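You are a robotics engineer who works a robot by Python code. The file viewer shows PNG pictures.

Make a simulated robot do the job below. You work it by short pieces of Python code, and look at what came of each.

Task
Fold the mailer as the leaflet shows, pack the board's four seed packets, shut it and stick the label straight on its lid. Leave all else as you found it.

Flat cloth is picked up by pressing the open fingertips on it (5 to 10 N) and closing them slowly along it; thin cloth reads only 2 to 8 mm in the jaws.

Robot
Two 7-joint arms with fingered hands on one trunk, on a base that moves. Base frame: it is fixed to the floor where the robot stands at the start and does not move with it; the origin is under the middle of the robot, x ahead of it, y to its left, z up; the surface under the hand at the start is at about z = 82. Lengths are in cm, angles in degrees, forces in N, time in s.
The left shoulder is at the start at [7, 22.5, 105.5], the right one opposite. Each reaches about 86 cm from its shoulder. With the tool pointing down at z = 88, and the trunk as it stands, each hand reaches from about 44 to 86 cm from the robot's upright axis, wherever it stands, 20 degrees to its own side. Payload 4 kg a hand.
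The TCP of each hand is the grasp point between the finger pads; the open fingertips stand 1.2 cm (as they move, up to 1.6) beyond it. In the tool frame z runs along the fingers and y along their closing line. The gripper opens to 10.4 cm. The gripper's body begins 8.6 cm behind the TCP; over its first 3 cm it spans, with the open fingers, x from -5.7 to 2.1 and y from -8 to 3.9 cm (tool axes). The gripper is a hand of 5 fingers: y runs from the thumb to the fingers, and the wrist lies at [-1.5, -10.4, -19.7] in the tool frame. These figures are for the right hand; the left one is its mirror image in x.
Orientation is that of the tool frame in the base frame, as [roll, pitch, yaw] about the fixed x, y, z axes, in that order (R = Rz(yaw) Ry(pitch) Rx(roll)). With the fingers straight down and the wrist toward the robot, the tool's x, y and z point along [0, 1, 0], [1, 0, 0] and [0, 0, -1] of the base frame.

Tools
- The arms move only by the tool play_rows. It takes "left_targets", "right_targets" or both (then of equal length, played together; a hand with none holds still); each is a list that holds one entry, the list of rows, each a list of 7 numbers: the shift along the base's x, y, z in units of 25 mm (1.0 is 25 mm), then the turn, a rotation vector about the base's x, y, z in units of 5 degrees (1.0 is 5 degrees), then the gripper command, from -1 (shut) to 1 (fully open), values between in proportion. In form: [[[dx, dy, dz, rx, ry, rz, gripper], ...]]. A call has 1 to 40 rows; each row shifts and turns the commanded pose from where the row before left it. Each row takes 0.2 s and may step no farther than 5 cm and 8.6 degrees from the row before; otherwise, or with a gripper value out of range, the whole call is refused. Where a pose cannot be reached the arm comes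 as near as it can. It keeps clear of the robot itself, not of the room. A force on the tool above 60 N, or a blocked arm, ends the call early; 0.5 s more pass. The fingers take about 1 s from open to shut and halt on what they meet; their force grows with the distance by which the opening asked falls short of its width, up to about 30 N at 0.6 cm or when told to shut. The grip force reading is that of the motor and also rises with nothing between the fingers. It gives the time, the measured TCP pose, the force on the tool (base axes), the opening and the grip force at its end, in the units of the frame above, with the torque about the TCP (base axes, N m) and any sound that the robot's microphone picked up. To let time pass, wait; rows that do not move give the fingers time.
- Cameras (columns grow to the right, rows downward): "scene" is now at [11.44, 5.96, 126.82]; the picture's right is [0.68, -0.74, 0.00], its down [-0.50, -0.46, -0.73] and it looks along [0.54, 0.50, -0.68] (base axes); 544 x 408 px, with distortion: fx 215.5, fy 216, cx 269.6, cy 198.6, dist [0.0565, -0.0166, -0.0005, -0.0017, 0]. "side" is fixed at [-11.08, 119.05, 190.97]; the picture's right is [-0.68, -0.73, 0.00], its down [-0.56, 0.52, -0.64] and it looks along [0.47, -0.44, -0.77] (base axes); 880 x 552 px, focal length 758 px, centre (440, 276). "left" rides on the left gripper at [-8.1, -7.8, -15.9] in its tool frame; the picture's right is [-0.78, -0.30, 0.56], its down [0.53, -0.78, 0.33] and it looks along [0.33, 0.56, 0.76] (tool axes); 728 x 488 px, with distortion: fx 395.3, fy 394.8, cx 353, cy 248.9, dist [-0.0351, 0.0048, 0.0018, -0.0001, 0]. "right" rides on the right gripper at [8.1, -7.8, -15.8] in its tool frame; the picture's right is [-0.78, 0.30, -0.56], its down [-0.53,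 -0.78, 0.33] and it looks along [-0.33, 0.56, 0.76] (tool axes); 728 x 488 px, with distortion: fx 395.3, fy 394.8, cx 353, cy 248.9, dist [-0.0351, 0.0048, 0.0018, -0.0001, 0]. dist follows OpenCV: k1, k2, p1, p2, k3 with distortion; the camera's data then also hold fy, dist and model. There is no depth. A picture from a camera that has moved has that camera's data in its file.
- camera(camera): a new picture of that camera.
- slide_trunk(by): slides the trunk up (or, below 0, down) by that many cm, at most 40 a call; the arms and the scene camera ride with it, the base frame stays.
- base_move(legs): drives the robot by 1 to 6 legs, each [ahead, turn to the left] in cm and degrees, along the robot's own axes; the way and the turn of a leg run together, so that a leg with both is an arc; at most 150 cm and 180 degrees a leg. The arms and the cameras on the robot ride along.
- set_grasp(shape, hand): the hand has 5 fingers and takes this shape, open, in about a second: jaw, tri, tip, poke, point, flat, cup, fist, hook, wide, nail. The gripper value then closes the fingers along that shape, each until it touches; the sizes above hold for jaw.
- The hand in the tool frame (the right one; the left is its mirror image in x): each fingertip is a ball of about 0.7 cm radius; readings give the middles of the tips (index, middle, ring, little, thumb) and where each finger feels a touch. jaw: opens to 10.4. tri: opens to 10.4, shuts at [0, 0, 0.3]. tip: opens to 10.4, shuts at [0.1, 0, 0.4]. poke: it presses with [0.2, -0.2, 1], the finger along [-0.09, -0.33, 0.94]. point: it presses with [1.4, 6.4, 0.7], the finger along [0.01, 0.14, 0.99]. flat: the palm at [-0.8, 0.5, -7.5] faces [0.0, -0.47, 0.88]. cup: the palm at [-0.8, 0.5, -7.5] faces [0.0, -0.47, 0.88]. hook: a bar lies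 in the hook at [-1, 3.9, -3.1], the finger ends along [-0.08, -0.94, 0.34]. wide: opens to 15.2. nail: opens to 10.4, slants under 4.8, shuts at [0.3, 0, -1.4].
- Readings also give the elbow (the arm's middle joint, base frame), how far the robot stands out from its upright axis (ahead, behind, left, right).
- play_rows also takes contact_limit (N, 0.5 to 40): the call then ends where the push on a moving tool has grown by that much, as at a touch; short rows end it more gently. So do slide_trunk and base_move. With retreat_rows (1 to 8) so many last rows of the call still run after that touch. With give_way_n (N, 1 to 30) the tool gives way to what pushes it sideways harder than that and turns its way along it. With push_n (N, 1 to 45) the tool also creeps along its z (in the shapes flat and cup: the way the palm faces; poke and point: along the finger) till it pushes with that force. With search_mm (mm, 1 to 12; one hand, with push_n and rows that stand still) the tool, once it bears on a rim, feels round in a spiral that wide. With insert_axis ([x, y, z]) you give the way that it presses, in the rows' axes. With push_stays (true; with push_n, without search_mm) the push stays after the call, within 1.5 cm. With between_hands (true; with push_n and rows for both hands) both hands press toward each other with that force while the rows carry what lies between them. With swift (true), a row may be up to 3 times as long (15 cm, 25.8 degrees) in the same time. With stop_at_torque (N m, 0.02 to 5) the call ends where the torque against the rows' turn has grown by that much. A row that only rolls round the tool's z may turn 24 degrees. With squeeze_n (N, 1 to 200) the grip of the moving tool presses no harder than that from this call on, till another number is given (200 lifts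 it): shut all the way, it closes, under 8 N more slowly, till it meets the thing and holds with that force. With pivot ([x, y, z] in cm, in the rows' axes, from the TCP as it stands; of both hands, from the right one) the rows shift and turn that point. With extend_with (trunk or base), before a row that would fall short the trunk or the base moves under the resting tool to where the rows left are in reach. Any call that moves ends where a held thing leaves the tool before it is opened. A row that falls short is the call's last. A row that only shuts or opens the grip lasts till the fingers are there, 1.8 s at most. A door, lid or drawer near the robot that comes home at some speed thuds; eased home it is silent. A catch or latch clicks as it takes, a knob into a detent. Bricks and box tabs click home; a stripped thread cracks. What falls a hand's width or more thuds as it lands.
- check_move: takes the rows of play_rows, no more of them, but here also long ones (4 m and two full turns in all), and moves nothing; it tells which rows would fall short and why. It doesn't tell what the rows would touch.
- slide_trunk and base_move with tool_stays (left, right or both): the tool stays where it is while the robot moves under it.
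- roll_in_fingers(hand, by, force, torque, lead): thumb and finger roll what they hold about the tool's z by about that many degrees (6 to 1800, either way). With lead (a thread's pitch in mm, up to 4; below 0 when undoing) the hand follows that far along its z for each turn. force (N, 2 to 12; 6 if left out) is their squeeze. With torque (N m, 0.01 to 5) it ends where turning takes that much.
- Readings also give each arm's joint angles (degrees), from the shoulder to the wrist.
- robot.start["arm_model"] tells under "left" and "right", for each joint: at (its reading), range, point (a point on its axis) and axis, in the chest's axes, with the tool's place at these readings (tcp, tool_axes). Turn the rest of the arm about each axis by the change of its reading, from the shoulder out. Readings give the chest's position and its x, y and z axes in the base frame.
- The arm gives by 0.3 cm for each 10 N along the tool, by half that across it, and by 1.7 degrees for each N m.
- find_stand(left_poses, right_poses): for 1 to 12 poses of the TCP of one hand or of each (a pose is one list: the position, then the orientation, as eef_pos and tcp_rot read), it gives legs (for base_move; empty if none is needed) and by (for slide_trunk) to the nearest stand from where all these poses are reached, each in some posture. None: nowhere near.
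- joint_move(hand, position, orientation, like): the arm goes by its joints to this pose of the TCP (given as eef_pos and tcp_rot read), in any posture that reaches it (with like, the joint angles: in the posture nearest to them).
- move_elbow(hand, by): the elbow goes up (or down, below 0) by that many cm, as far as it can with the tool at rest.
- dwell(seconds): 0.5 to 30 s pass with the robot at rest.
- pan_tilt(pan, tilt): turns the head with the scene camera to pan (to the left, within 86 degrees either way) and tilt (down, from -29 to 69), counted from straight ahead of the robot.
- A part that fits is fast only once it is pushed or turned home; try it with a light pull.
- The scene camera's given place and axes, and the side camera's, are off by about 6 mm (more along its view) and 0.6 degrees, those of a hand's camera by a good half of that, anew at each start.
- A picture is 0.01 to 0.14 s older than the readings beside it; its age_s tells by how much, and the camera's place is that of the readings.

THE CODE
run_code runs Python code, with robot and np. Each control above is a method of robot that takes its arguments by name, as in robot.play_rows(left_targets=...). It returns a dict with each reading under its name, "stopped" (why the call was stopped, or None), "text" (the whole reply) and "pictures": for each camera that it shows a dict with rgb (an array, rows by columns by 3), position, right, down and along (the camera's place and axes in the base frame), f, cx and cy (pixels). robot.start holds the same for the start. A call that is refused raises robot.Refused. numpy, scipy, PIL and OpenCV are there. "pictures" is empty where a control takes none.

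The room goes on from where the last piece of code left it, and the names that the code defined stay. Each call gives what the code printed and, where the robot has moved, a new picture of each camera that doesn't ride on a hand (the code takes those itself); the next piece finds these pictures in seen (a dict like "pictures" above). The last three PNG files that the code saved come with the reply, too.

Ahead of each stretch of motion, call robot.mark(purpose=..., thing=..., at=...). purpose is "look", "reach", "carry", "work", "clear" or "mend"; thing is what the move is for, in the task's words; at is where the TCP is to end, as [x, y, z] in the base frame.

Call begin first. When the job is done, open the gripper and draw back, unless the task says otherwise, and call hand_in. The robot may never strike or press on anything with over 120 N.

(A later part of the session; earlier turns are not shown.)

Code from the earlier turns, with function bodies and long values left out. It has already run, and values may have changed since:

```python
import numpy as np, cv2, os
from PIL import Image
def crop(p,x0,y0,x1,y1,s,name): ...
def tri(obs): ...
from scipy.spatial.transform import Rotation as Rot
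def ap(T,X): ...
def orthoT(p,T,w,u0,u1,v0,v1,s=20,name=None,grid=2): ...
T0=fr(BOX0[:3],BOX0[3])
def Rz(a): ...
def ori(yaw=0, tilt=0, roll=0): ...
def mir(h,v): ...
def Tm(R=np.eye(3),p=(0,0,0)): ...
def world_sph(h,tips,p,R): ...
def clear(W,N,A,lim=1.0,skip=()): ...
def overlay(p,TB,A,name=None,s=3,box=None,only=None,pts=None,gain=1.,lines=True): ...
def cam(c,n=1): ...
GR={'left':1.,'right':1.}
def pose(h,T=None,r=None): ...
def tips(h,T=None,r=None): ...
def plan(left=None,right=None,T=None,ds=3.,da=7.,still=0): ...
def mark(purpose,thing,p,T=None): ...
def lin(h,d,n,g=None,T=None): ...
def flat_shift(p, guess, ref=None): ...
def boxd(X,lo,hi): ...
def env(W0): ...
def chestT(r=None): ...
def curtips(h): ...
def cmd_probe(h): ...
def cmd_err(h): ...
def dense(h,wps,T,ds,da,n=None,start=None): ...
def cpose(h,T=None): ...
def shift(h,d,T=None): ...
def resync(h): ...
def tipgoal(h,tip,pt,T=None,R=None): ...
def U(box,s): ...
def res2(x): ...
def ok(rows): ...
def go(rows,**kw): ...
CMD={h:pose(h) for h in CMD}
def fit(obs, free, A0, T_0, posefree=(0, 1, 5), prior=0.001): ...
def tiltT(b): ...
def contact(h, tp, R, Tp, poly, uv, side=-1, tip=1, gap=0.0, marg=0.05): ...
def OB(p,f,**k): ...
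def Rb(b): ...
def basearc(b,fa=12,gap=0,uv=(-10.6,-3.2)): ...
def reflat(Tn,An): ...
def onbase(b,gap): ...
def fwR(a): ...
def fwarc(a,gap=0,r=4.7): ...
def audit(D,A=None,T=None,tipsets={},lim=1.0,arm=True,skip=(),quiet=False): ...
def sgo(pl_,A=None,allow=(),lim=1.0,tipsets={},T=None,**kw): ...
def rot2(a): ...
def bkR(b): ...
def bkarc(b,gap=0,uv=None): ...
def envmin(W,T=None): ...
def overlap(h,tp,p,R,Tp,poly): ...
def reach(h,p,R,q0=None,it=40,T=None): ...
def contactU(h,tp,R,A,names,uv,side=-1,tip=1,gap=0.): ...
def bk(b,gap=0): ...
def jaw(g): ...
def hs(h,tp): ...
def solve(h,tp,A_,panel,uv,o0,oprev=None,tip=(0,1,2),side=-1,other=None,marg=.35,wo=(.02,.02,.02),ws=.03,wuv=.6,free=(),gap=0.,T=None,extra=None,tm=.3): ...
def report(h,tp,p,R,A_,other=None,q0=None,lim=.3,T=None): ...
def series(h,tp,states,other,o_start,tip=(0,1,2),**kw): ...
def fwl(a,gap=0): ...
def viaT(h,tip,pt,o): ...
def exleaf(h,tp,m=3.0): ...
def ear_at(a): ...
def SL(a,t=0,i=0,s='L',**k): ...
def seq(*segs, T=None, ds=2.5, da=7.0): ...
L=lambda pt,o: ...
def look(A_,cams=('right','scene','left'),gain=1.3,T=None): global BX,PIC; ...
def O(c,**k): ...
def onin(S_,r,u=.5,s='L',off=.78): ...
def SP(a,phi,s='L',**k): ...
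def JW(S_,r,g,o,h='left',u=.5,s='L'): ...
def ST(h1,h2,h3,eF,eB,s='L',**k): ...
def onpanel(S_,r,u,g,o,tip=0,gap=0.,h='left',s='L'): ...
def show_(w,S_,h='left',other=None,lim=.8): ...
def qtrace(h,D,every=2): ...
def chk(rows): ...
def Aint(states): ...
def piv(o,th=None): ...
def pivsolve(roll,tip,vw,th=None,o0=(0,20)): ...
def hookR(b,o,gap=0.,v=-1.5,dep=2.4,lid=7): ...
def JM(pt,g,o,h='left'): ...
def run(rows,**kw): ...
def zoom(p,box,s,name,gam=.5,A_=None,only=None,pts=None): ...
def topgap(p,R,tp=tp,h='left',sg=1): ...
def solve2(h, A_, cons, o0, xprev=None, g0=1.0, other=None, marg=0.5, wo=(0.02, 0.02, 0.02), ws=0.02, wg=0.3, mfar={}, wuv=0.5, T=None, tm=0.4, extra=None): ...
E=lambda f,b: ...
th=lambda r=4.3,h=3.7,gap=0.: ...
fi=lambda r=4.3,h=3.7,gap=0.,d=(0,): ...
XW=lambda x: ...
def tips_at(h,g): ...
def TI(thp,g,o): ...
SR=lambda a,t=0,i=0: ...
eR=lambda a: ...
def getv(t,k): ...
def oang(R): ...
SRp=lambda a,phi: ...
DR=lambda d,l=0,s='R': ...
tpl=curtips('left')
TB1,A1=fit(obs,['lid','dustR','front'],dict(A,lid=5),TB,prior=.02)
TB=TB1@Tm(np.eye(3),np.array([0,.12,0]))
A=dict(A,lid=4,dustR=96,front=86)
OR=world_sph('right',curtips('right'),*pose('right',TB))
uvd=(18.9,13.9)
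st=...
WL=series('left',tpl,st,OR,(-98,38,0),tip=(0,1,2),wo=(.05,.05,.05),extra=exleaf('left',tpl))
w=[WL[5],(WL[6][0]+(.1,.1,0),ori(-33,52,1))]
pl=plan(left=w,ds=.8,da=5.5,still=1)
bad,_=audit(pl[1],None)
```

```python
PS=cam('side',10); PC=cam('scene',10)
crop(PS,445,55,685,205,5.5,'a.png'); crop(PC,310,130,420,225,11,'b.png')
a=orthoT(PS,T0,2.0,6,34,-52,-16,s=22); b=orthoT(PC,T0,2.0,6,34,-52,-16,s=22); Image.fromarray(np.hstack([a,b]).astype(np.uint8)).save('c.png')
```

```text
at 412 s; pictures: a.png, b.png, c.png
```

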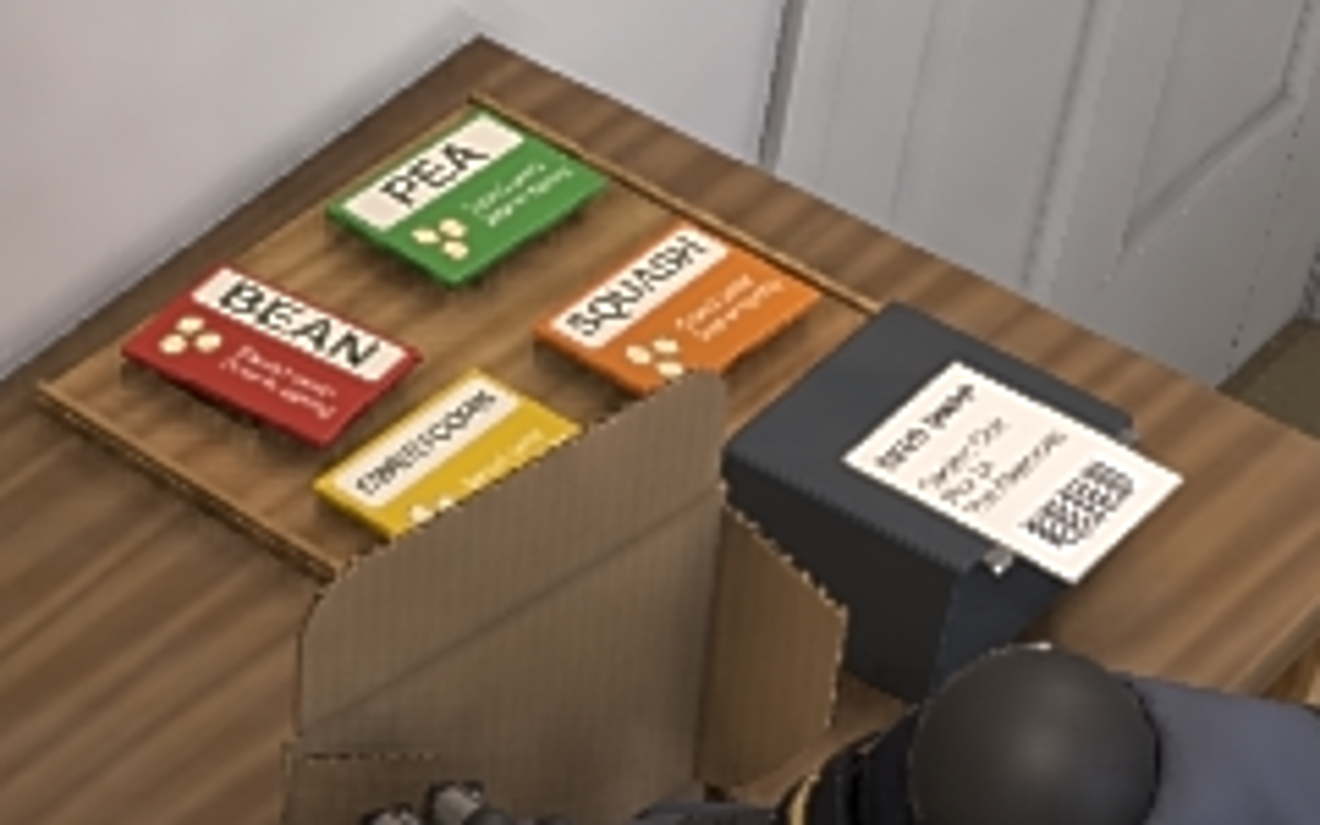

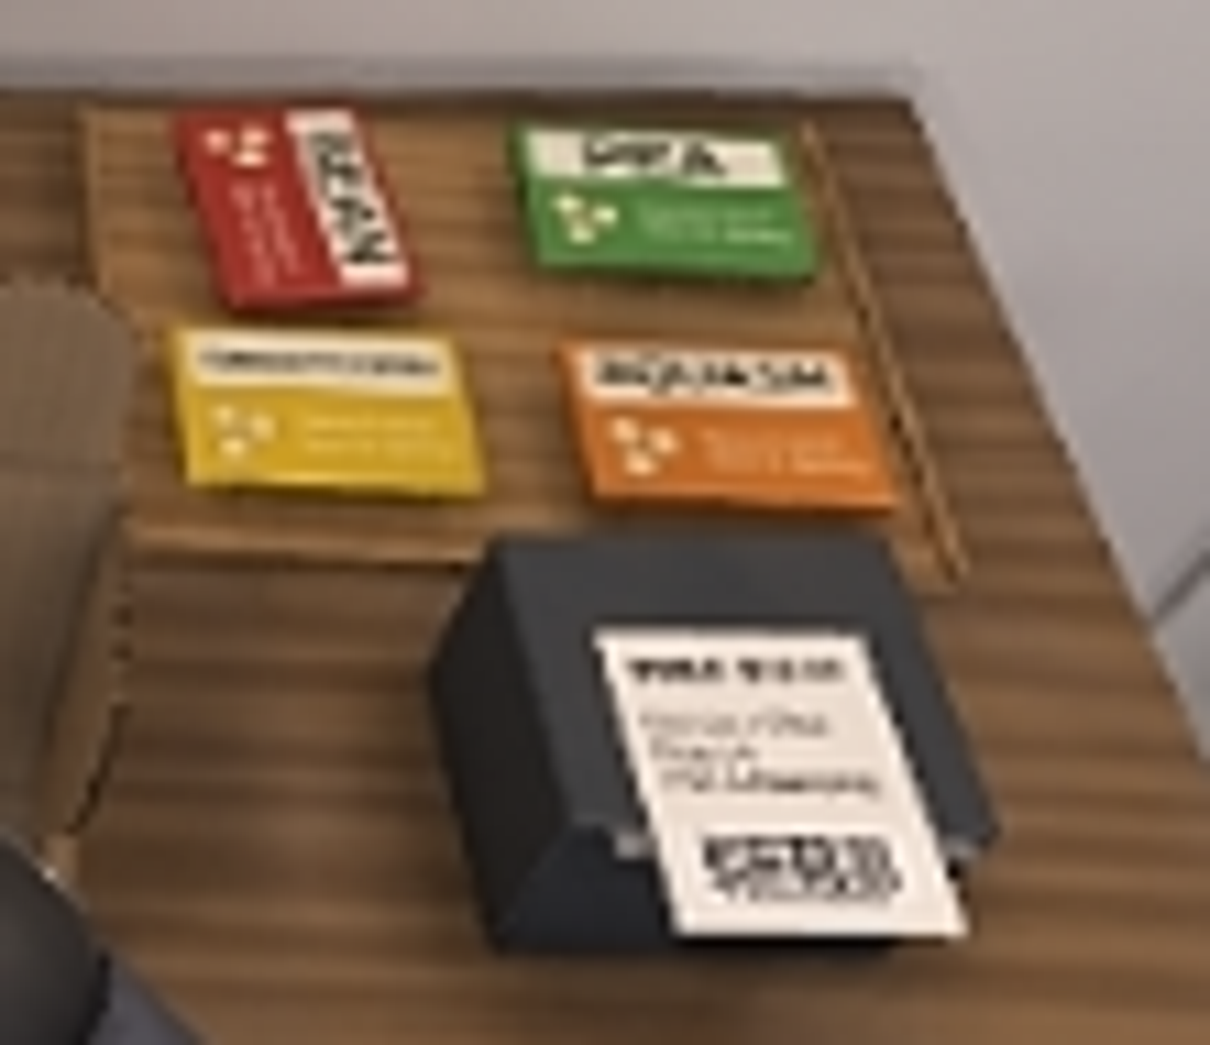

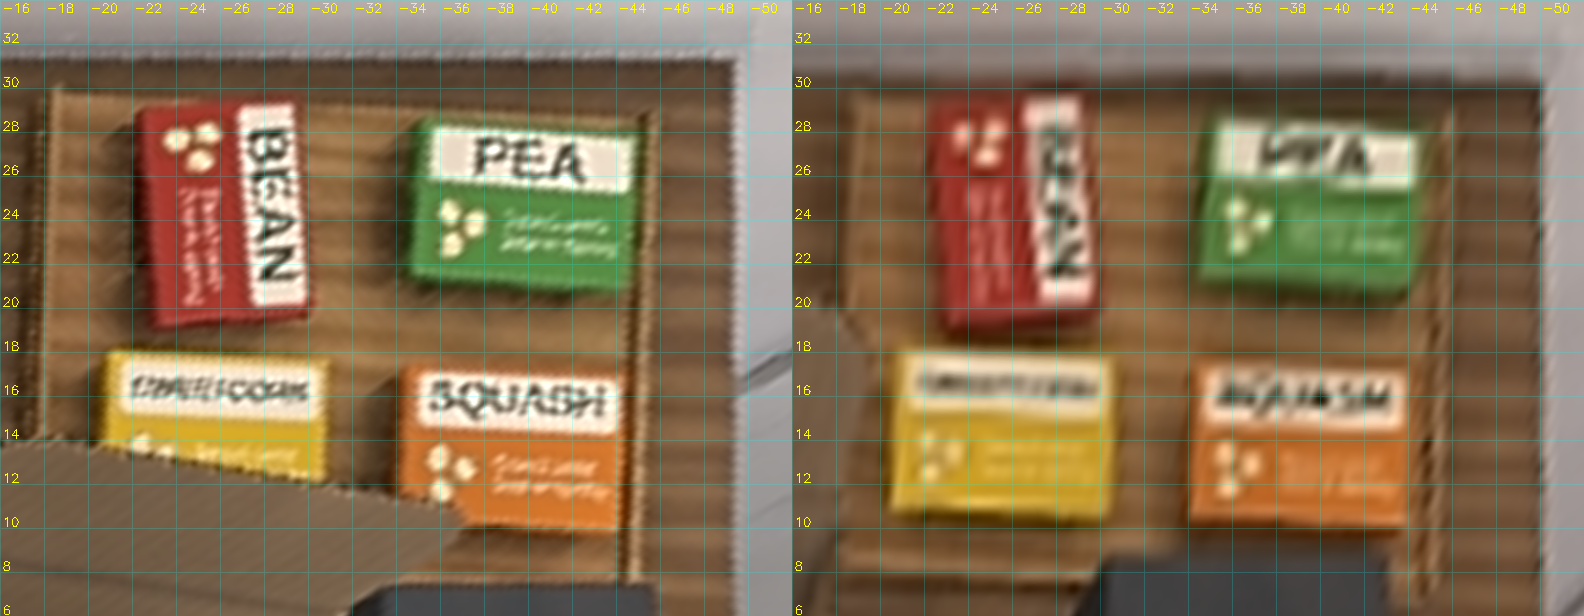

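```python
fs=U((445,55,685,205),5.5); fc=U((310,130,420,225),11); T0i=np.linalg.inv(T0)
P2={'BEAN':[((124,345),(174,108)),((218,264),(358,103)),((420,350),(421,291)),((322,441),(226,302))],
 'PEA':[((328,203),(513,121)),((485,106),(788,131)),((608,176),(819,272)),((453,280),(537,262))],
 'SQUASH':[((535,325),(558,343)),((688,220),(848,349)),((820,289),(899,504))],
 'CORN':[((317,483),(172,326)),((477,368),(455,335))],
 'LABEL':[((843,460),(597,630)),((957,361),(860,634)),((1184,479),(968,934)),((1075,583),(675,932))],
 'DISP':[((724,445),(495,535)),((893,302),(886,538)),((1132,420),(1000,832)),((968,572),(578,826))],
 'BOARD':[((40,385),(88,104)),((472,95),(806,122))]}
M3={}
for k,L in P2.items():
    X=[tri([(PS,fs(*a)),(PC,fc(*b))]) for a,b in L]; M3[k]=np.array([ap(T0i,x[0]) for x in X]); print(k,M3[k].round(2).tolist(),[float(np.abs(x[1]).max()) for x in X])
M=T0i@TB; print('box in T0',M[:3,3].round(2),np.degrees(np.arctan2(M[1,0],M[0,0])).round(1)); C=T0i@chestT(); print('chest',C[:3,3].round(1),np.degrees(np.arctan2(C[1,0],C[0,0])).round(1))
```

```text
BEAN [[28.61, -22.07, 2.73], [29.62, -29.28, 2.12], [19.56, -29.81, 2.45], [19.05, -22.85, 2.38]] [0.4, 0.5, 0.2, 0.2]
PEA [[28.15, -34.69, 2.7], [27.44, -44.54, 2.73], [20.56, -43.99, 2.55], [21.32, -34.36, 2.3]] [0.1, 0.4, 0.5, 0.6]
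SQUASH [[17.0, -34.06, 2.53], [16.27, -43.56, 2.88], [9.64, -43.51, 2.65]] [0.2, 0.3, 0.2]
CORN [[17.63, -20.7, 2.5], [17.28, -30.53, 2.46]] [0.1, 0.3]
LABEL [[0.31, -29.77, 7.62], [0.12, -37.16, 7.88], [-9.75, -37.28, 7.56], [-9.86, -29.53, 7.64]] [0.4, 0.2, 0.3, 0.2]
DISP [[4.16, -27.69, 7.42], [4.38, -39.48, 7.11], [-6.34, -39.34, 7.27], [-6.45, -27.79, 7.42]] [0.0, 0.2, 0.5, 0.5]
BOARD [[30.69, -19.36, 1.18], [29.23, -46.16, 1.6]] [0.3, 0.4]
box in T0 [-10.27  -2.63   0.  ] -9.2
chest [-55.5   0.1  44.6] 1.0
at 412 s; pictures: none, as the robot has not moved
```

```python
A=dict(A,dustL=91,lid=3)
def eul(R): return Rot.from_matrix(R).as_euler('xyz',degrees=True)
def P6(p,o,T=T0): return [*ap(T,np.array(p,float)).round(2).tolist(),*eul(T[:3,:3]@ori(*o)).round(1).tolist()]
bx=np.array([6,-2.3,0])
Rp=[P6((24,-26.4,2.5),(94,0,8)),P6((24.4,-39,2.5),(-4,0,0)),P6(bx+(0,0,1.2),(0,0,0)),P6(bx+(6.9,-2,23.7),(5,28,0)),P6(bx+(1.8,-2,19),(5,72,0)),P6(bx+(-6.5,-2,9),(10,45,0)),P6((-8.7,-33.4,7.7),(0,85,0)),P6(bx+(-4,0,9.3),(0,72,0))]
Lp=[P6(bx+(.5,11.2,7.6),(0,0,-12))]
r_=robot.find_stand(left_poses=Lp,right_poses=Rp); print(r_['text'])
for rr in (0,8,15):
    print(rr,robot.find_stand(right_poses=[P6((24,-26.4,2.5),(94,0,rr)),P6((24,-26.4,9),(94,0,rr))])['text'])
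print(oang(ori(94,0,8)), (ori(94,0,8)@np.array([-1.5,-10.4,-19.7])).round(1),(ori(94,0,-8)@np.array([-1.5,-10.4,-19.7])).round(1))
```

```text
legs: [[0.0, -63.4], [16.77, 0.0], [0.0, 93.4]]
by: -10.0
0 legs: [[0.0, -71.6], [23.72, 0.0], [0.0, 131.6]]
by: -20.0
8 legs: [[0.0, -76.0], [30.92, 0.0], [0.0, 136.0]]
by: -20.0
15 legs: [[0.0, -76.0], [30.92, 0.0], [0.0, 136.0]]
by: -20.0
[94. -0.  8.] [  4.9 -10.1  19.3] [ -0.5 -10.5  19.7]
at 412 s; pictures: scene, side
```

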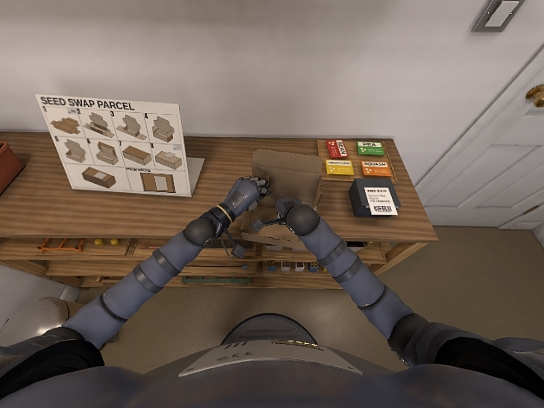

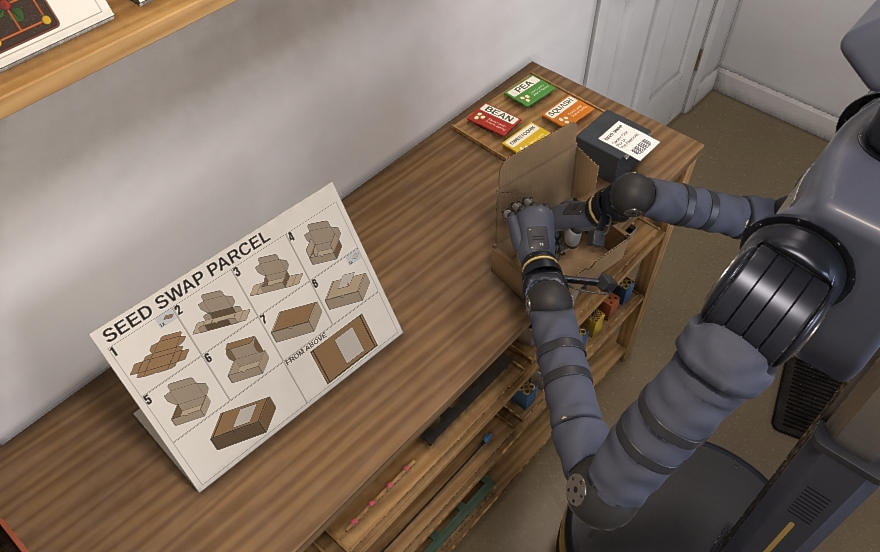

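```python
def standT(u,v,hd,w): return T0@Tm(Rz(hd),np.array([u,v,w],float))
Cn=T0i@chestT(); Cn=standT(Cn[0,3],Cn[1,3],np.degrees(np.arctan2(Cn[1,0],Cn[0,0])),Cn[2,3])
PO={'bean':('right',(24,-26.4,2.5),(94,0,-8)),'beanup':('right',(23,-26.4,9),(94,0,-8)),'pea':('right',(24.4,-39,2.5),(-4,0,0)),'place':('right',bx+(0,0,1.2),(0,0,0)),'t0':('right',bx+(6.9,-2,23.7),(5,28,0)),'t1':('right',bx+(1.8,-2,19),(5,72,0)),'t2':('right',bx+(-6.5,-2,9),(10,45,0)),'lab':('right',(-8.7,-33.4,7.7),(0,85,0)),'labp':('right',bx+(-4,0,9.3),(0,72,0)),'A':('left',bx+(.5,11.2,7.6),(0,0,-12))}
def test(u,v,hd,w,keys=None,fs_=True):
    C=standT(u,v,hd,w); Tmap=Cn@np.linalg.inv(C)@T0; out=[]
    for k,(h,p,o) in PO.items():
        if keys and k not in keys: continue
        wr=ap(np.linalg.inv(C)@T0,ori(*o)@mir(h,[-1.5,-10.4,-19.7])+np.array(p,float))-np.array([7,22.5 if h=='left' else -22.5,0])
        t=robot.find_stand(**{h+'_poses':[P6(p,o,Tmap)]}) if fs_ else None
        out.append('%s %.0f %s'%(k,np.linalg.norm(wr),'' if t is None else 'ok' if(t['legs']==[] and t['by']==0) else 'NO by%s %s'%(t['by'],'legs' if t['legs'] else '')))
    print((u,v,hd,w),out)
test(-44.5,0,1,44.6); test(-44.5,1,12,44.6); test(-44.5,0,1,32); test(-44.5,1,10,36)
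```

```text
(-44.5, 0, 1, 44.6) ['bean 66 NO by-10.0 legs', 'beanup 63 NO by0.0 legs', 'pea 58 NO by0.0 legs', 'place 44 ok', 't0 36 ok', 't1 40 ok', 't2 36 ok', 'lab 48 ok', 'labp 47 ok', 'A 39 ok']
(-44.5, 1, 12, 44.6) ['bean 63 NO by-10.0 legs', 'beanup 60 NO by0.0 legs', 'pea 56 NO by0.0 legs', 'place 40 ok', 't0 31 ok', 't1 37 ok', 't2 33 ok', 'lab 48 ok', 'labp 44 ok', 'A 44 ok']
(-44.5, 0, 1, 32) ['bean 63 NO by0.0 legs', 'beanup 61 NO by0.0 legs', 'pea 55 NO by0.0 legs', 'place 39 ok', 't0 35 ok', 't1 32 ok', 't2 26 ok', 'lab 36 ok', 'labp 37 ok', 'A 35 ok']
(-44.5, 1, 10, 36) ['bean 61 NO by0.0 legs', 'beanup 59 NO by0.0 legs', 'pea 53 NO by-10.0 ', 'place 37 ok', 't0 31 ok', 't1 31 ok', 't2 26 ok', 'lab 40 ok', 'labp 37 ok', 'A 40 ok']
at 412 s; pictures: scene, side
```

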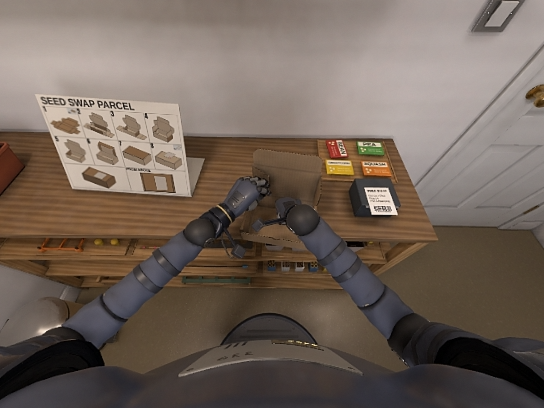

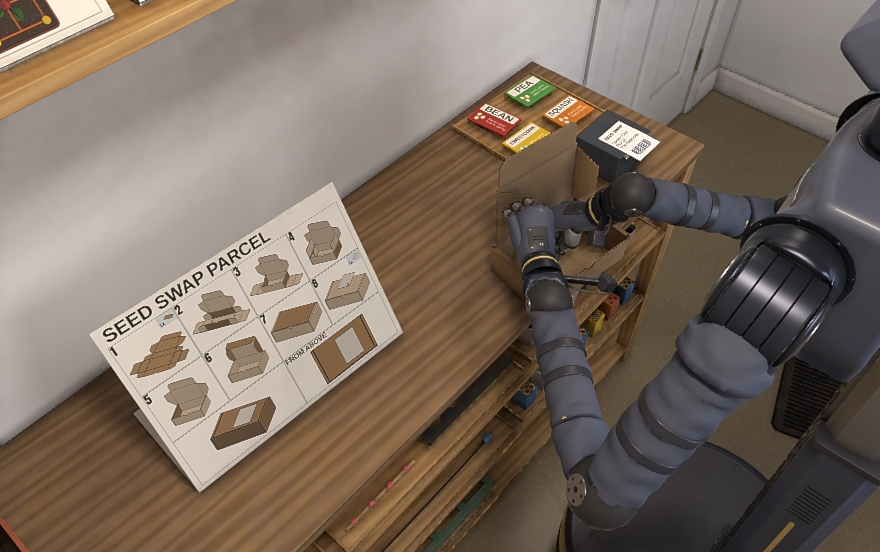

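```python
def chkpose(h,wps,Tmap,full=False):
    p,R=CMD[h]; rows=[]
    for q,o in wps:
        p2=ap(Tmap,np.array(q,float)); R2=Tmap[:3,:3]@ori(*o); rows.append([*((p2-p)/2.5).tolist(),*(np.degrees(Rot.from_matrix(R2@R.T).as_rotvec())/5).tolist(),GR[h]]); p,R=p2,R2
    t=robot.check_move(**{h+'_targets':[rows]})['text']; return t if full else ' | '.join(l for l in t.split('\n') if 'fingertips' not in l)[:330]
for S_ in [(-44.5,0,1,44.6),(-44.5,1,12,44.6),(-44.5,0,1,32),(-44.5,1,10,36),(-44,1,15,34)]:
    Tmap=Cn@np.linalg.inv(standT(*S_))@T0; print(S_)
    for k in('bean','pea'):
        h,p,o=PO[k]; print('   ',k,chkpose(h,[((5,-25,14),(o[0]/2,10,0)),(p,o)],Tmap))
```

```text
(-44.5, 0, 1, 44.6)
    bean right hand would fall short: row 2 (row 2: the arm is stretched; short by 1.7 cm and 4.0 degrees; the last pose is in reach with the trunk moved by -10.0 cm; with extend_with the robot looks for a place from which the rows are in reach)
    pea every row is in reach
(-44.5, 1, 12, 44.6)
    bean every row is in reach
    pea every row is in reach
(-44.5, 0, 1, 32)
    bean every row is in reach
    pea every row is in reach
(-44.5, 1, 10, 36)
    bean every row is in reach
    pea every row is in reach
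(-44, 1, 15, 34)
    bean every row is in reach
    pea every row is in reach
at 412 s; pictures: scene, side
```

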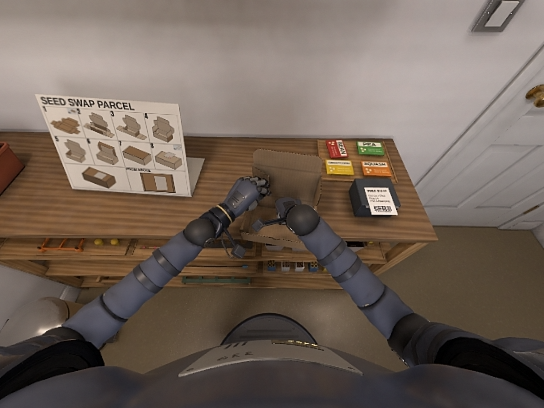

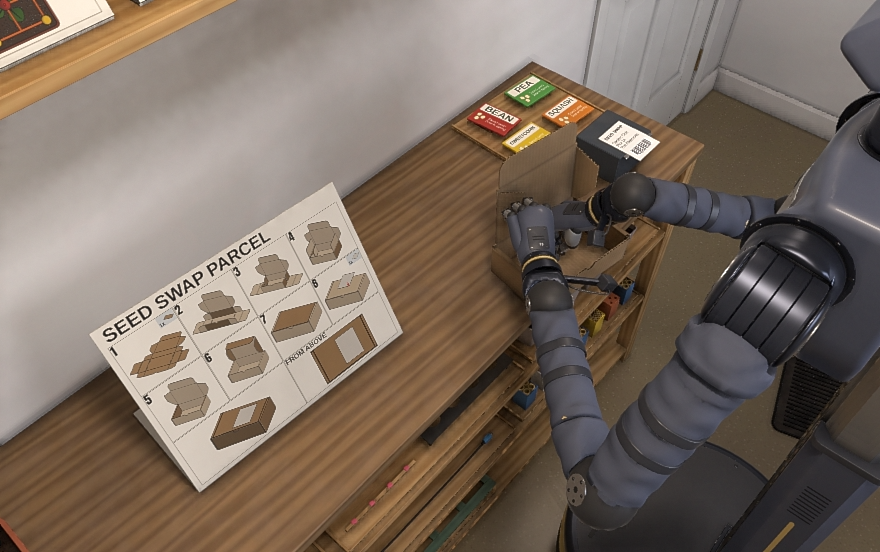

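```python
def toT0(p,R,*g): M=T0i@TB; return (ap(M,np.array(p,float)),M[:3,:3]@R,*g)
pr0,Rr0=cpose('right',T0); print(pr0.round(2),oang(Rr0))
lw=[toT0((2.2,6.3,11.7),ori(-45,54,0)),toT0((-.8,8.0,11.4),ori(-50,50,0)),toT0((-2.6,11.5,11.3),ori(-46,42,-2))]
pl=seq(dict(left=lw,ds=1.8),
       dict(left=[((-9,15.5,11.5),ori(-42,28,-6))],right=[((pr0[0]+.6,pr0[1]+.1,1.6),ori(-2,13,0))],n=3),
       dict(left=[((1,17.5,11.5),ori(-25,15,-10))],right=[((pr0[0]+2.2,pr0[1]+.1,1.6),ori(-3,15,0)),((9.0,pr0[1]+.3,1.6),ori(-2,15,0))],n=14),T=T0)
print(qtrace('right',pl[1],4),qtrace('left',pl[1],4)); print(audit(pl[1],None),chk(pl[0]))
for i in (7,8,9,10):
    p,R=pl[1]['right'][0][i],pl[1]['right'][1][i]; Ti=np.linalg.inv(TB); print(i,clear(*world_sph('right',curtips('right'),ap(Ti,p),Ti[:3,:3]@R),A,1.2))
```

```text
[-9.4  -3.48  0.29] [11.  0.  0.]
[[10, -41, -4, -76, 34], [11, -43, -3, -76, 37], [8, -45, -18, -74, 48], [10, -45, -26, -70, 54], [17, -44, -21, -67, 53], [25, -43, -17, -63, 53]] [[7, -40, 25, -5, 0], [31, -71, 31, 14, 16], [24, -58, 38, -8, 20], [27, -54, 42, -20, 24], [30, -53, 44, -28, 26], [34, -52, 46, -35, 27]]
rows 23 {'right table': (-0.52, 'index', 6), 'hands': (2.4, "('cam', 'cam')", 0)}
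([], {'right table': (-0.52, 'index', 6), 'hands': (2.4, "('cam', 'cam')", 0)}) every row is in reach
7 {'base': (-0.26, 'index')}
8 {'base': (0.17, 'index')}
9 {'base': (0.6, 'index')}
10 {'base': (0.6, 'index'), 'back': (0.68, 'middle'), 'lid': (0.69, 'middle')}
at 412 s; pictures: scene, side
```

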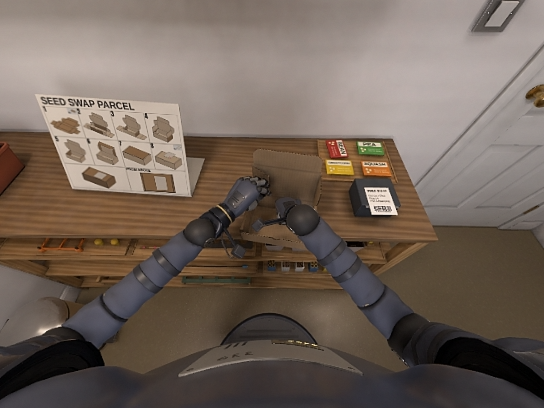

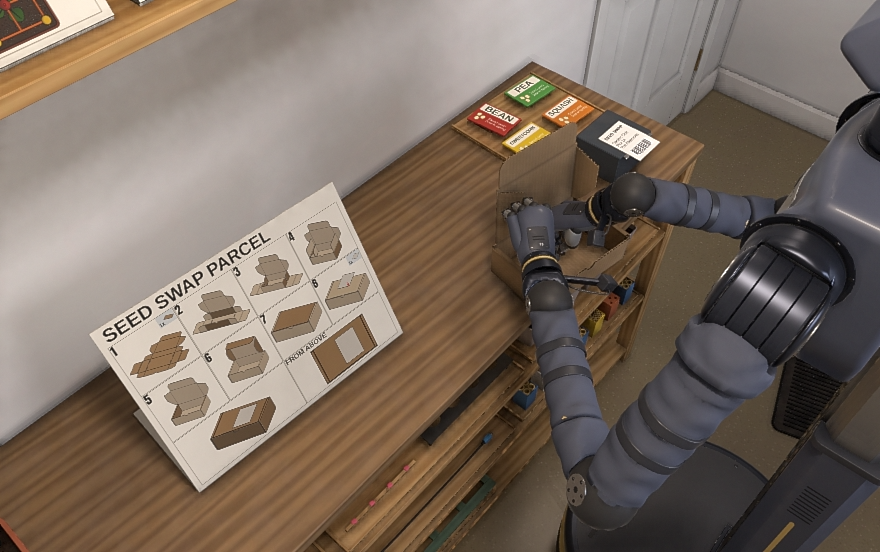

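```python
pl=seq(dict(left=lw,ds=1.8),
       dict(left=[((-11,12,11.5),ori(-50,35,-4))],right=[((pr0[0],pr0[1],1.4),ori(9,2,0))],n=1),
       dict(left=[((-7,16,11.5),ori(-40,26,-6))],right=[((pr0[0]+1.2,pr0[1]+.1,1.6),ori(-2,14,0))],n=3),
       dict(left=[((1,17.5,11.5),ori(-25,15,-10))],right=[((pr0[0]+2.6,pr0[1]+.1,1.6),ori(-3,15,0)),((2.0,pr0[1]+.2,1.6),ori(-3,15,0))],n=9),T=T0)
mark('carry','mailer (back onto the table)',(9,-3.2,1.6),T0)
r=sgo(pl,None)
TBg=T0@Tm(Rz(-4),np.array([-1.5,-2.7,0])); look(A,cams=('left','scene','side'),T=TBg)
```

```text
rows 19 {'right table': (-0.52, 'index', 6), 'hands': (2.4, "('cam', 'cam')", 0)}
Traceback (most recent call last):
  File "code176", line 6, in <module>
    r=sgo(pl,None)
  File "code42", line 28, in sgo
    return go(rows,**kw)
  File "code26", line 9, in go
    return run(rows,**kw)
  File "code121", line 2, in run
    r=robot.play_rows(**rows,**kw); rep(r)
Refused: row 7 steps farther than a row can; nothing moved
at 412 s; pictures: scene, side
```

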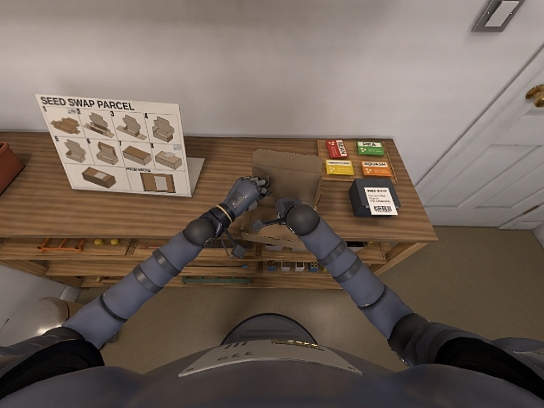

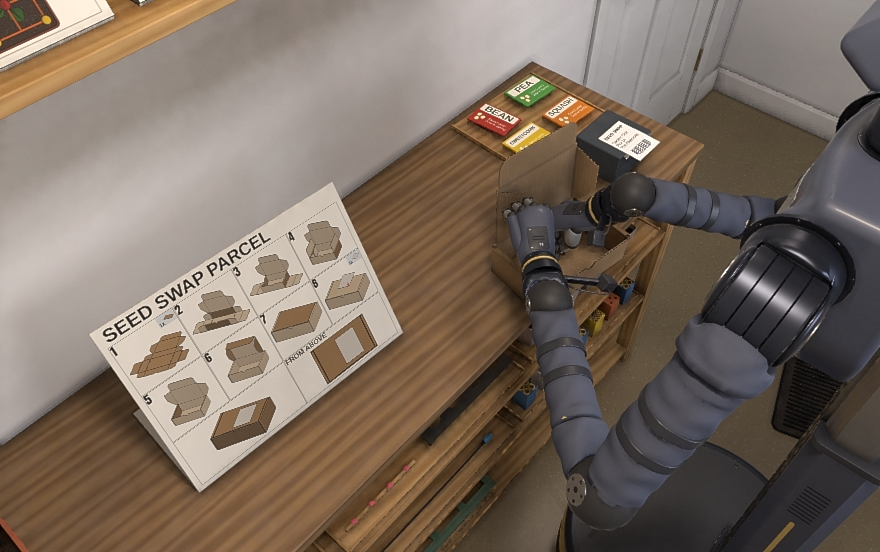

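```python
pl=seq(dict(left=lw,ds=1.8),
       dict(left=[((-10.8,11.6,11.5),ori(-52,37,-3))],right=[((pr0[0],pr0[1],1.4),ori(9,2,0))],n=1),
       dict(left=[((-7,16,11.5),ori(-40,26,-6))],right=[((pr0[0]+1.2,pr0[1]+.1,1.6),ori(-2,14,0))],n=3),
       dict(left=[((1,17.5,11.5),ori(-25,15,-10))],right=[((pr0[0]+2.6,pr0[1]+.1,1.6),ori(-3,15,0)),((2.0,pr0[1]+.2,1.6),ori(-3,15,0))],n=9),T=T0)
def maxstep(rows): return [(h,round(float(np.linalg.norm(np.array(v[0])[:,:3],axis=1).max()*2.5),1),round(float(np.linalg.norm(np.array(v[0])[:,3:6],axis=1).max()*5),1),len(v[0])) for h,v in rows.items()]
print(maxstep(pl[0]))
mark('carry','mailer (back onto the table)',(9,-3.2,1.6),T0)
r=sgo(pl,None)
TBg=T0@Tm(Rz(-4),np.array([-1.5,-2.7,0])); look(A,cams=('left','scene','side'),T=TBg)
```

```text
[('left_targets', 2.5, 6.8, 19), ('right_targets', 1.1, 5.4, 19)]
rows 19 {'right table': (-0.52, 'index', 6), 'hands': (2.4, "('cam', 'cam')", 0)}
t 417.1 stopped: None
  left tcp [ 7.84 21.6  11.34] F [ 0.1  0.4 -0.1] gap 0.0 gripF 30.2 q [40, 52, -56, 106, 47, -38, 30]
  right tcp [12.24  1.33  1.48] F [ 0.4 -0.4 -0.4] gap 0.02 gripF 29.8 q [20, 8, -44, 92, -19, -67, 53]
  >> left joints allow a turn about the tool's z of: [10.0, -100.0] | right joints allow a turn about the tool's z of: [30.0, -220.0]
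{'left': ((337, 0, 728, 405), 2.716), 'scene': ((229, 114, 332, 238), 6), 'side': ((442, 85, 603, 305), 5.0)}
at 417 s; pictures: scene, side, a.png, b.png, c.png
```

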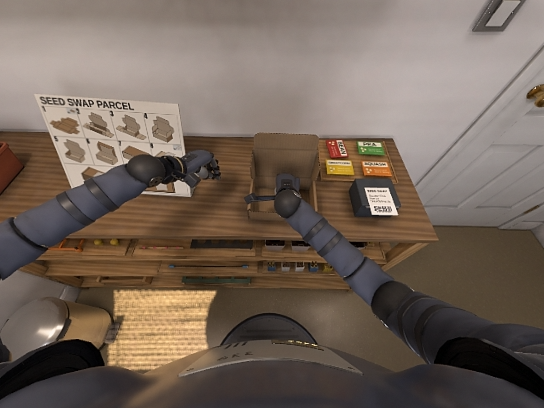

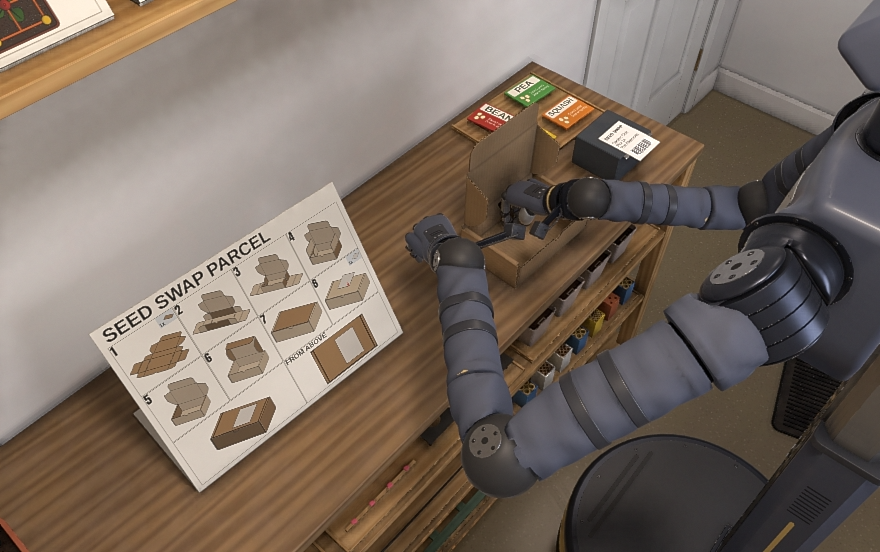

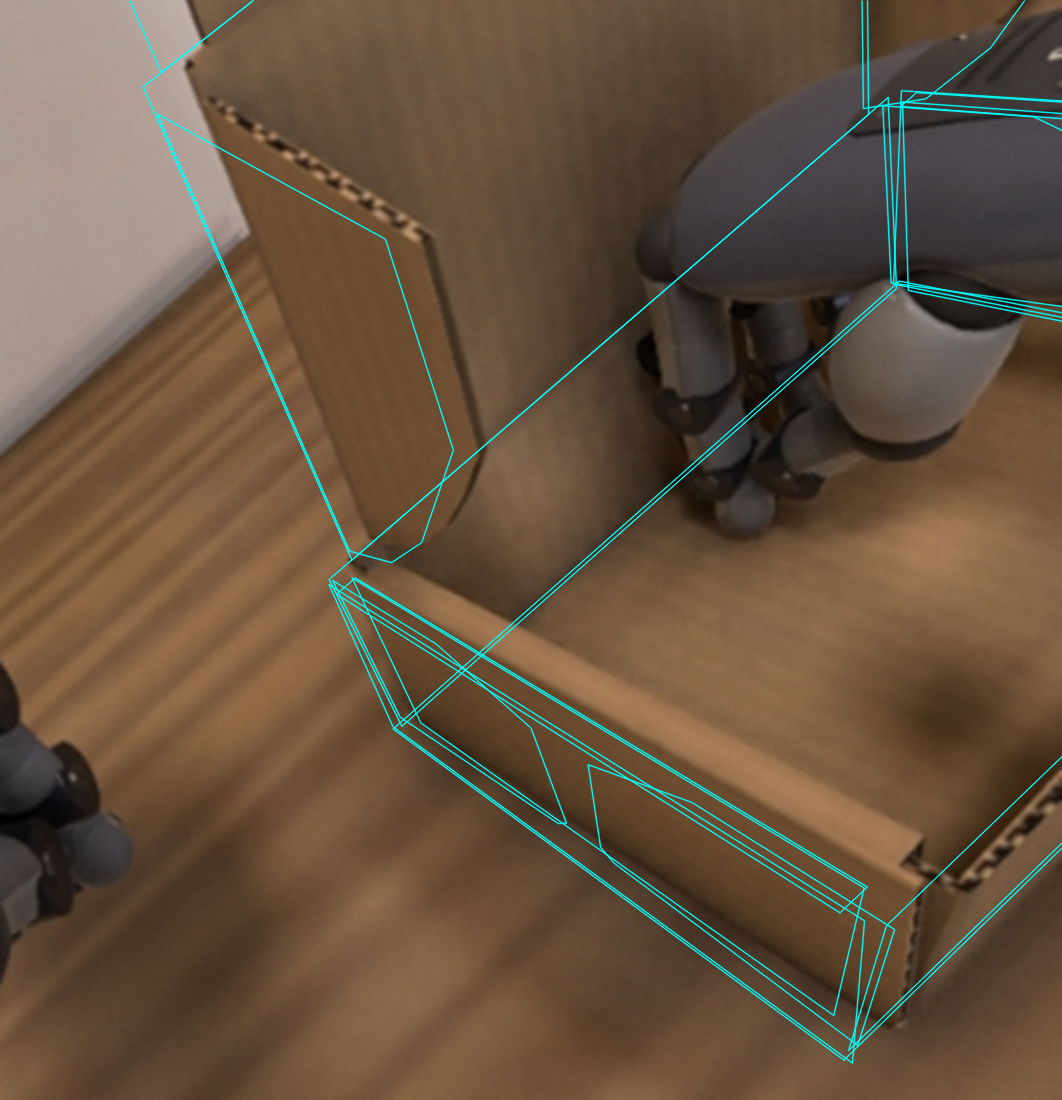

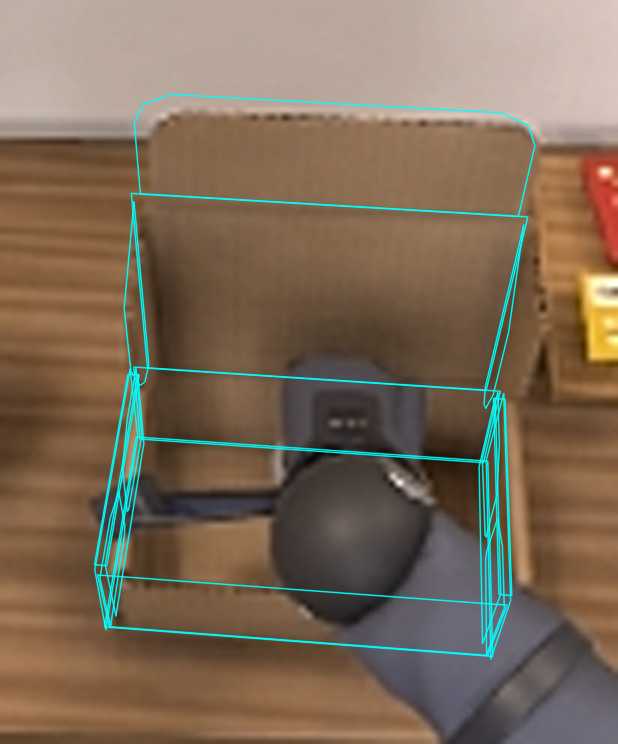

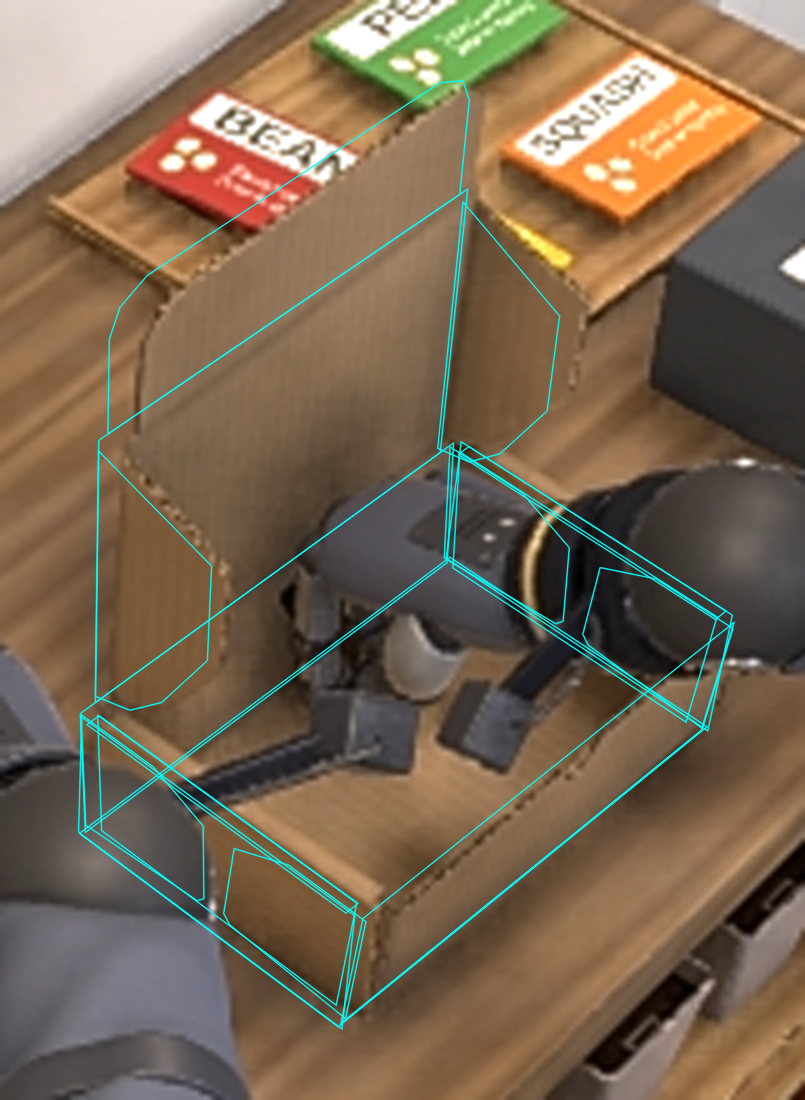

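```python
obs=O('left',lidL=(189,64),dustL=(424,235),dustL2=(484,450),outLF=(897,1025),outLB=(408,725),fwL=(958,885))+O('side',dustL=(228,570),dustL2=(226,660),dustR=(588,303),dustR2=(572,392),lidL=(120,440),fwL=(383,908),outLF=(362,1012))+O('scene',dustR=(548,310),lidR=(538,215),fwL=(126,583),lidL=(146,202))
TB1,A1=fit(obs,['lid','dustR','dustL','front'],dict(A),TBg,prior=.02)
for c,n in zip(('left','scene','side'),'abc'): overlay(PIC[c],TB1,A1,n+'.png',gain=1.3,box=BX[c][0],s=BX[c][1])
M=T0i@TB1; print('box in T0',M[:3,3].round(2),np.degrees(np.arctan2(M[1,0],M[0,0])).round(1))
```

```text
pose [ 0.21 -0.98  0.    0.    0.    1.8 ] {'lid': 4.3, 'dustR': 85.9, 'dustL': 86.6, 'front': 84.6} res [1.3 2.5 2.2 0.3 5.  0.7 0.2 1.1 1.4 1.1 0.6 1.7 0.6 4.1 0.7 0.9 0.2]
box in T0 [-1.36 -3.69  0.  ] -2.2
at 417 s; pictures: a.png, b.png, c.png
```

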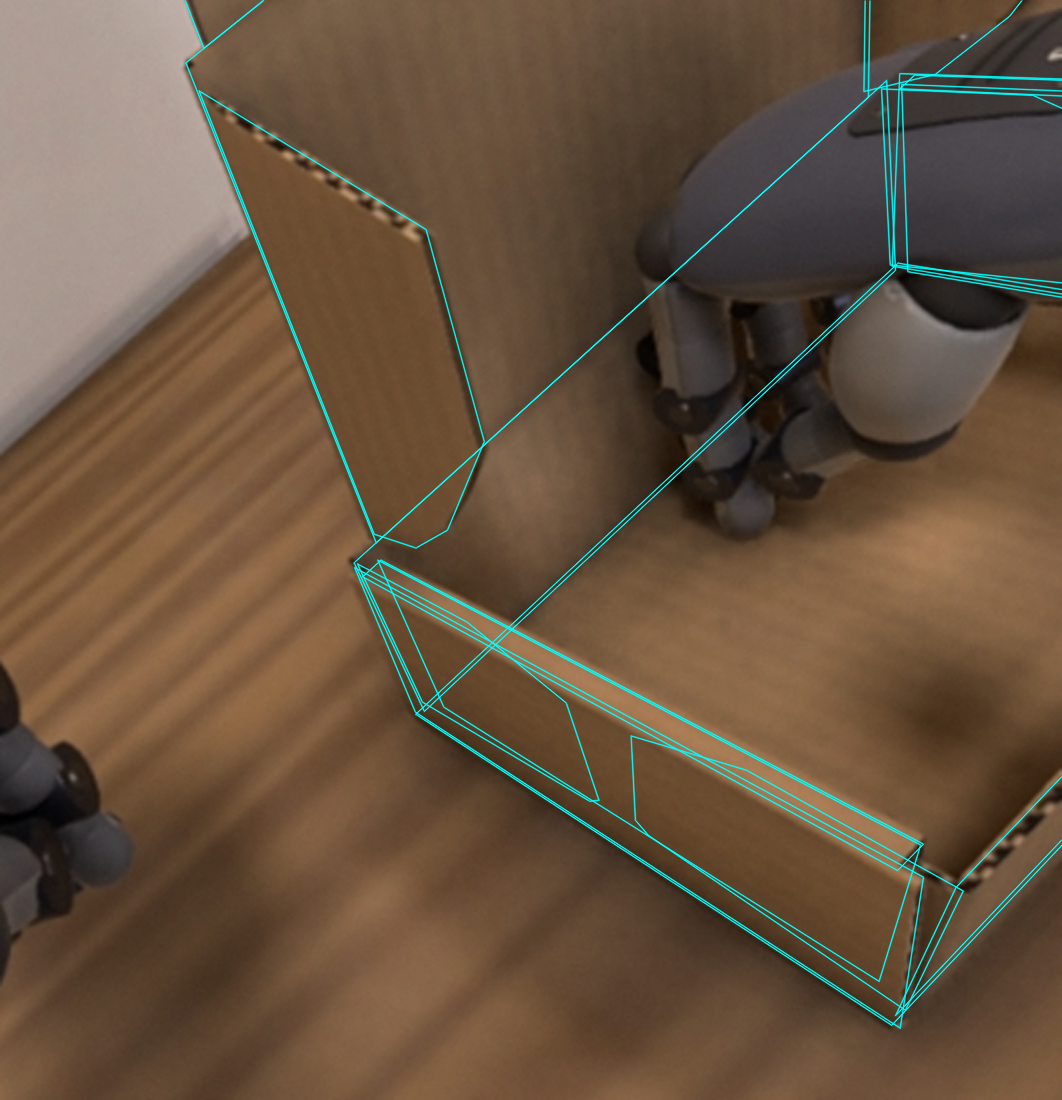

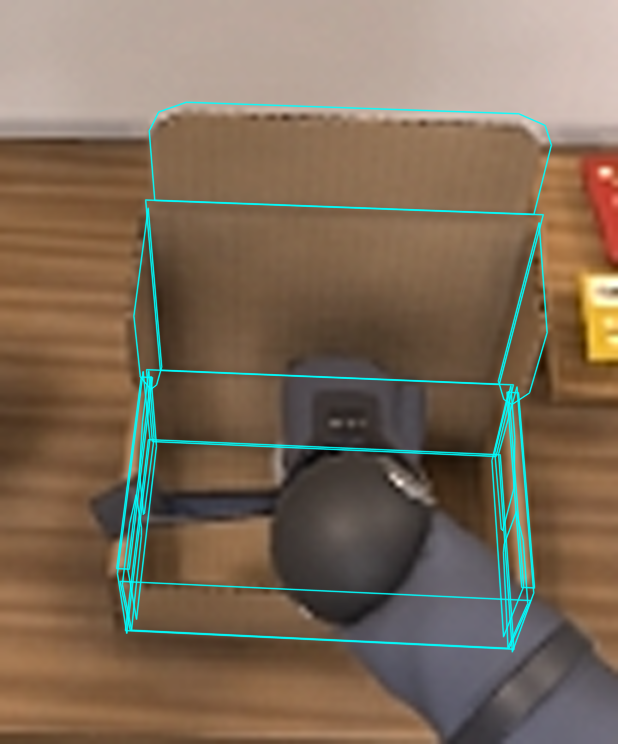

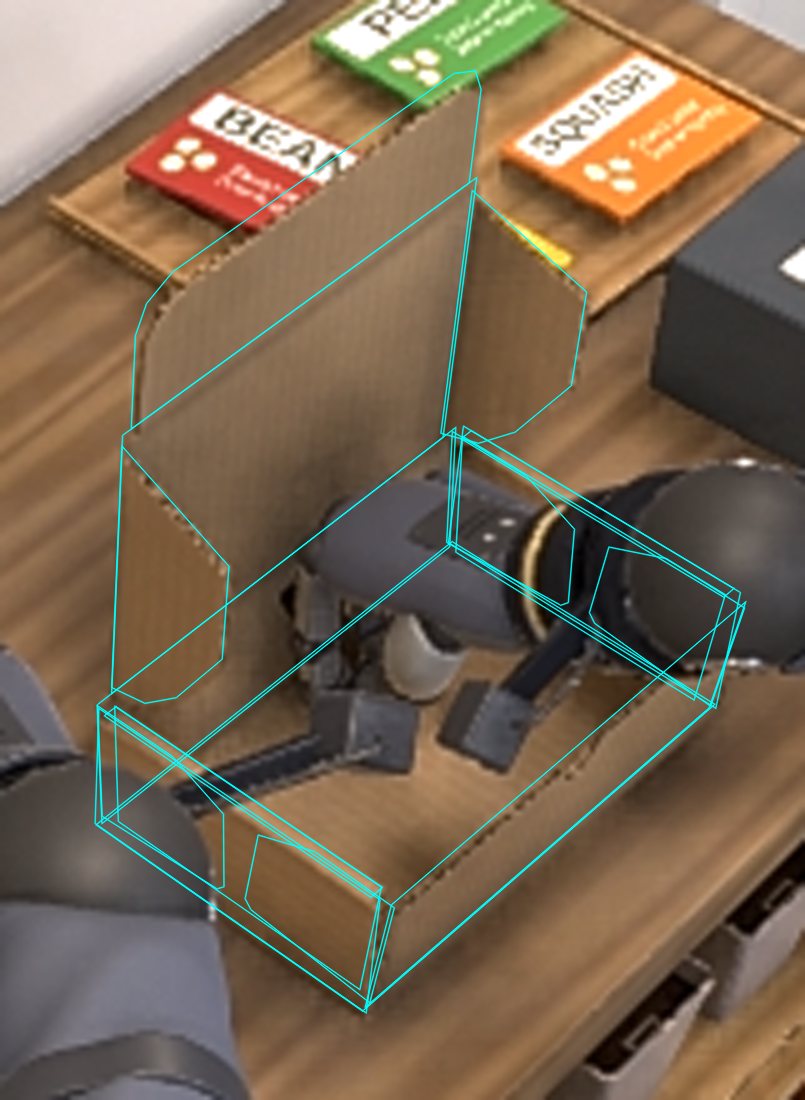

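```python
TB=TB1; A=dict(A,lid=4,dustR=86,dustL=86,front=85)
pr0,_=cpose('right',T0)
pl=seq(dict(right=[((pr0[0]+6,pr0[1]+4.3,1.6),ori(-1,15,0))],n=6),dict(right=[((pr0[0]+4.2,pr0[1]+4.0,2.6),ori(0,15,0))],n=2),T=T0)
mark('carry','mailer (back onto the table)',(pr0[0]+6,pr0[1]+4.3,1.6),T0)
r=sgo(pl,None)
TBg=T0@Tm(Rz(1),np.array([4.5,-1.8,0])); look(A,cams=('left','scene','side'),T=TBg)
```

```text
rows 8 {'right table': (0.76, 'index', 0)}
t 419.2 stopped: None
  left tcp [ 1.55 21.42 11.23] F [ 0.6  0.7 -0.1] gap 0.0 gripF 30.6 q [40, 52, -56, 106, 47, -38, 30]
  right tcp [7.52 4.68 2.42] F [ 0.  -0.9 -0.2] gap 0.02 gripF 29.8 q [27, 2, -44, 81, -17, -63, 50]
  >> right joints allow a turn about the tool's z of: [30.0, -140.0]
{'left': ((270, 0, 728, 354), 2.838), 'scene': ((229, 102, 325, 220), 6), 'side': ((416, 74, 573, 292), 5.046)}
at 419 s; pictures: scene, side, a.png, b.png, c.png
```

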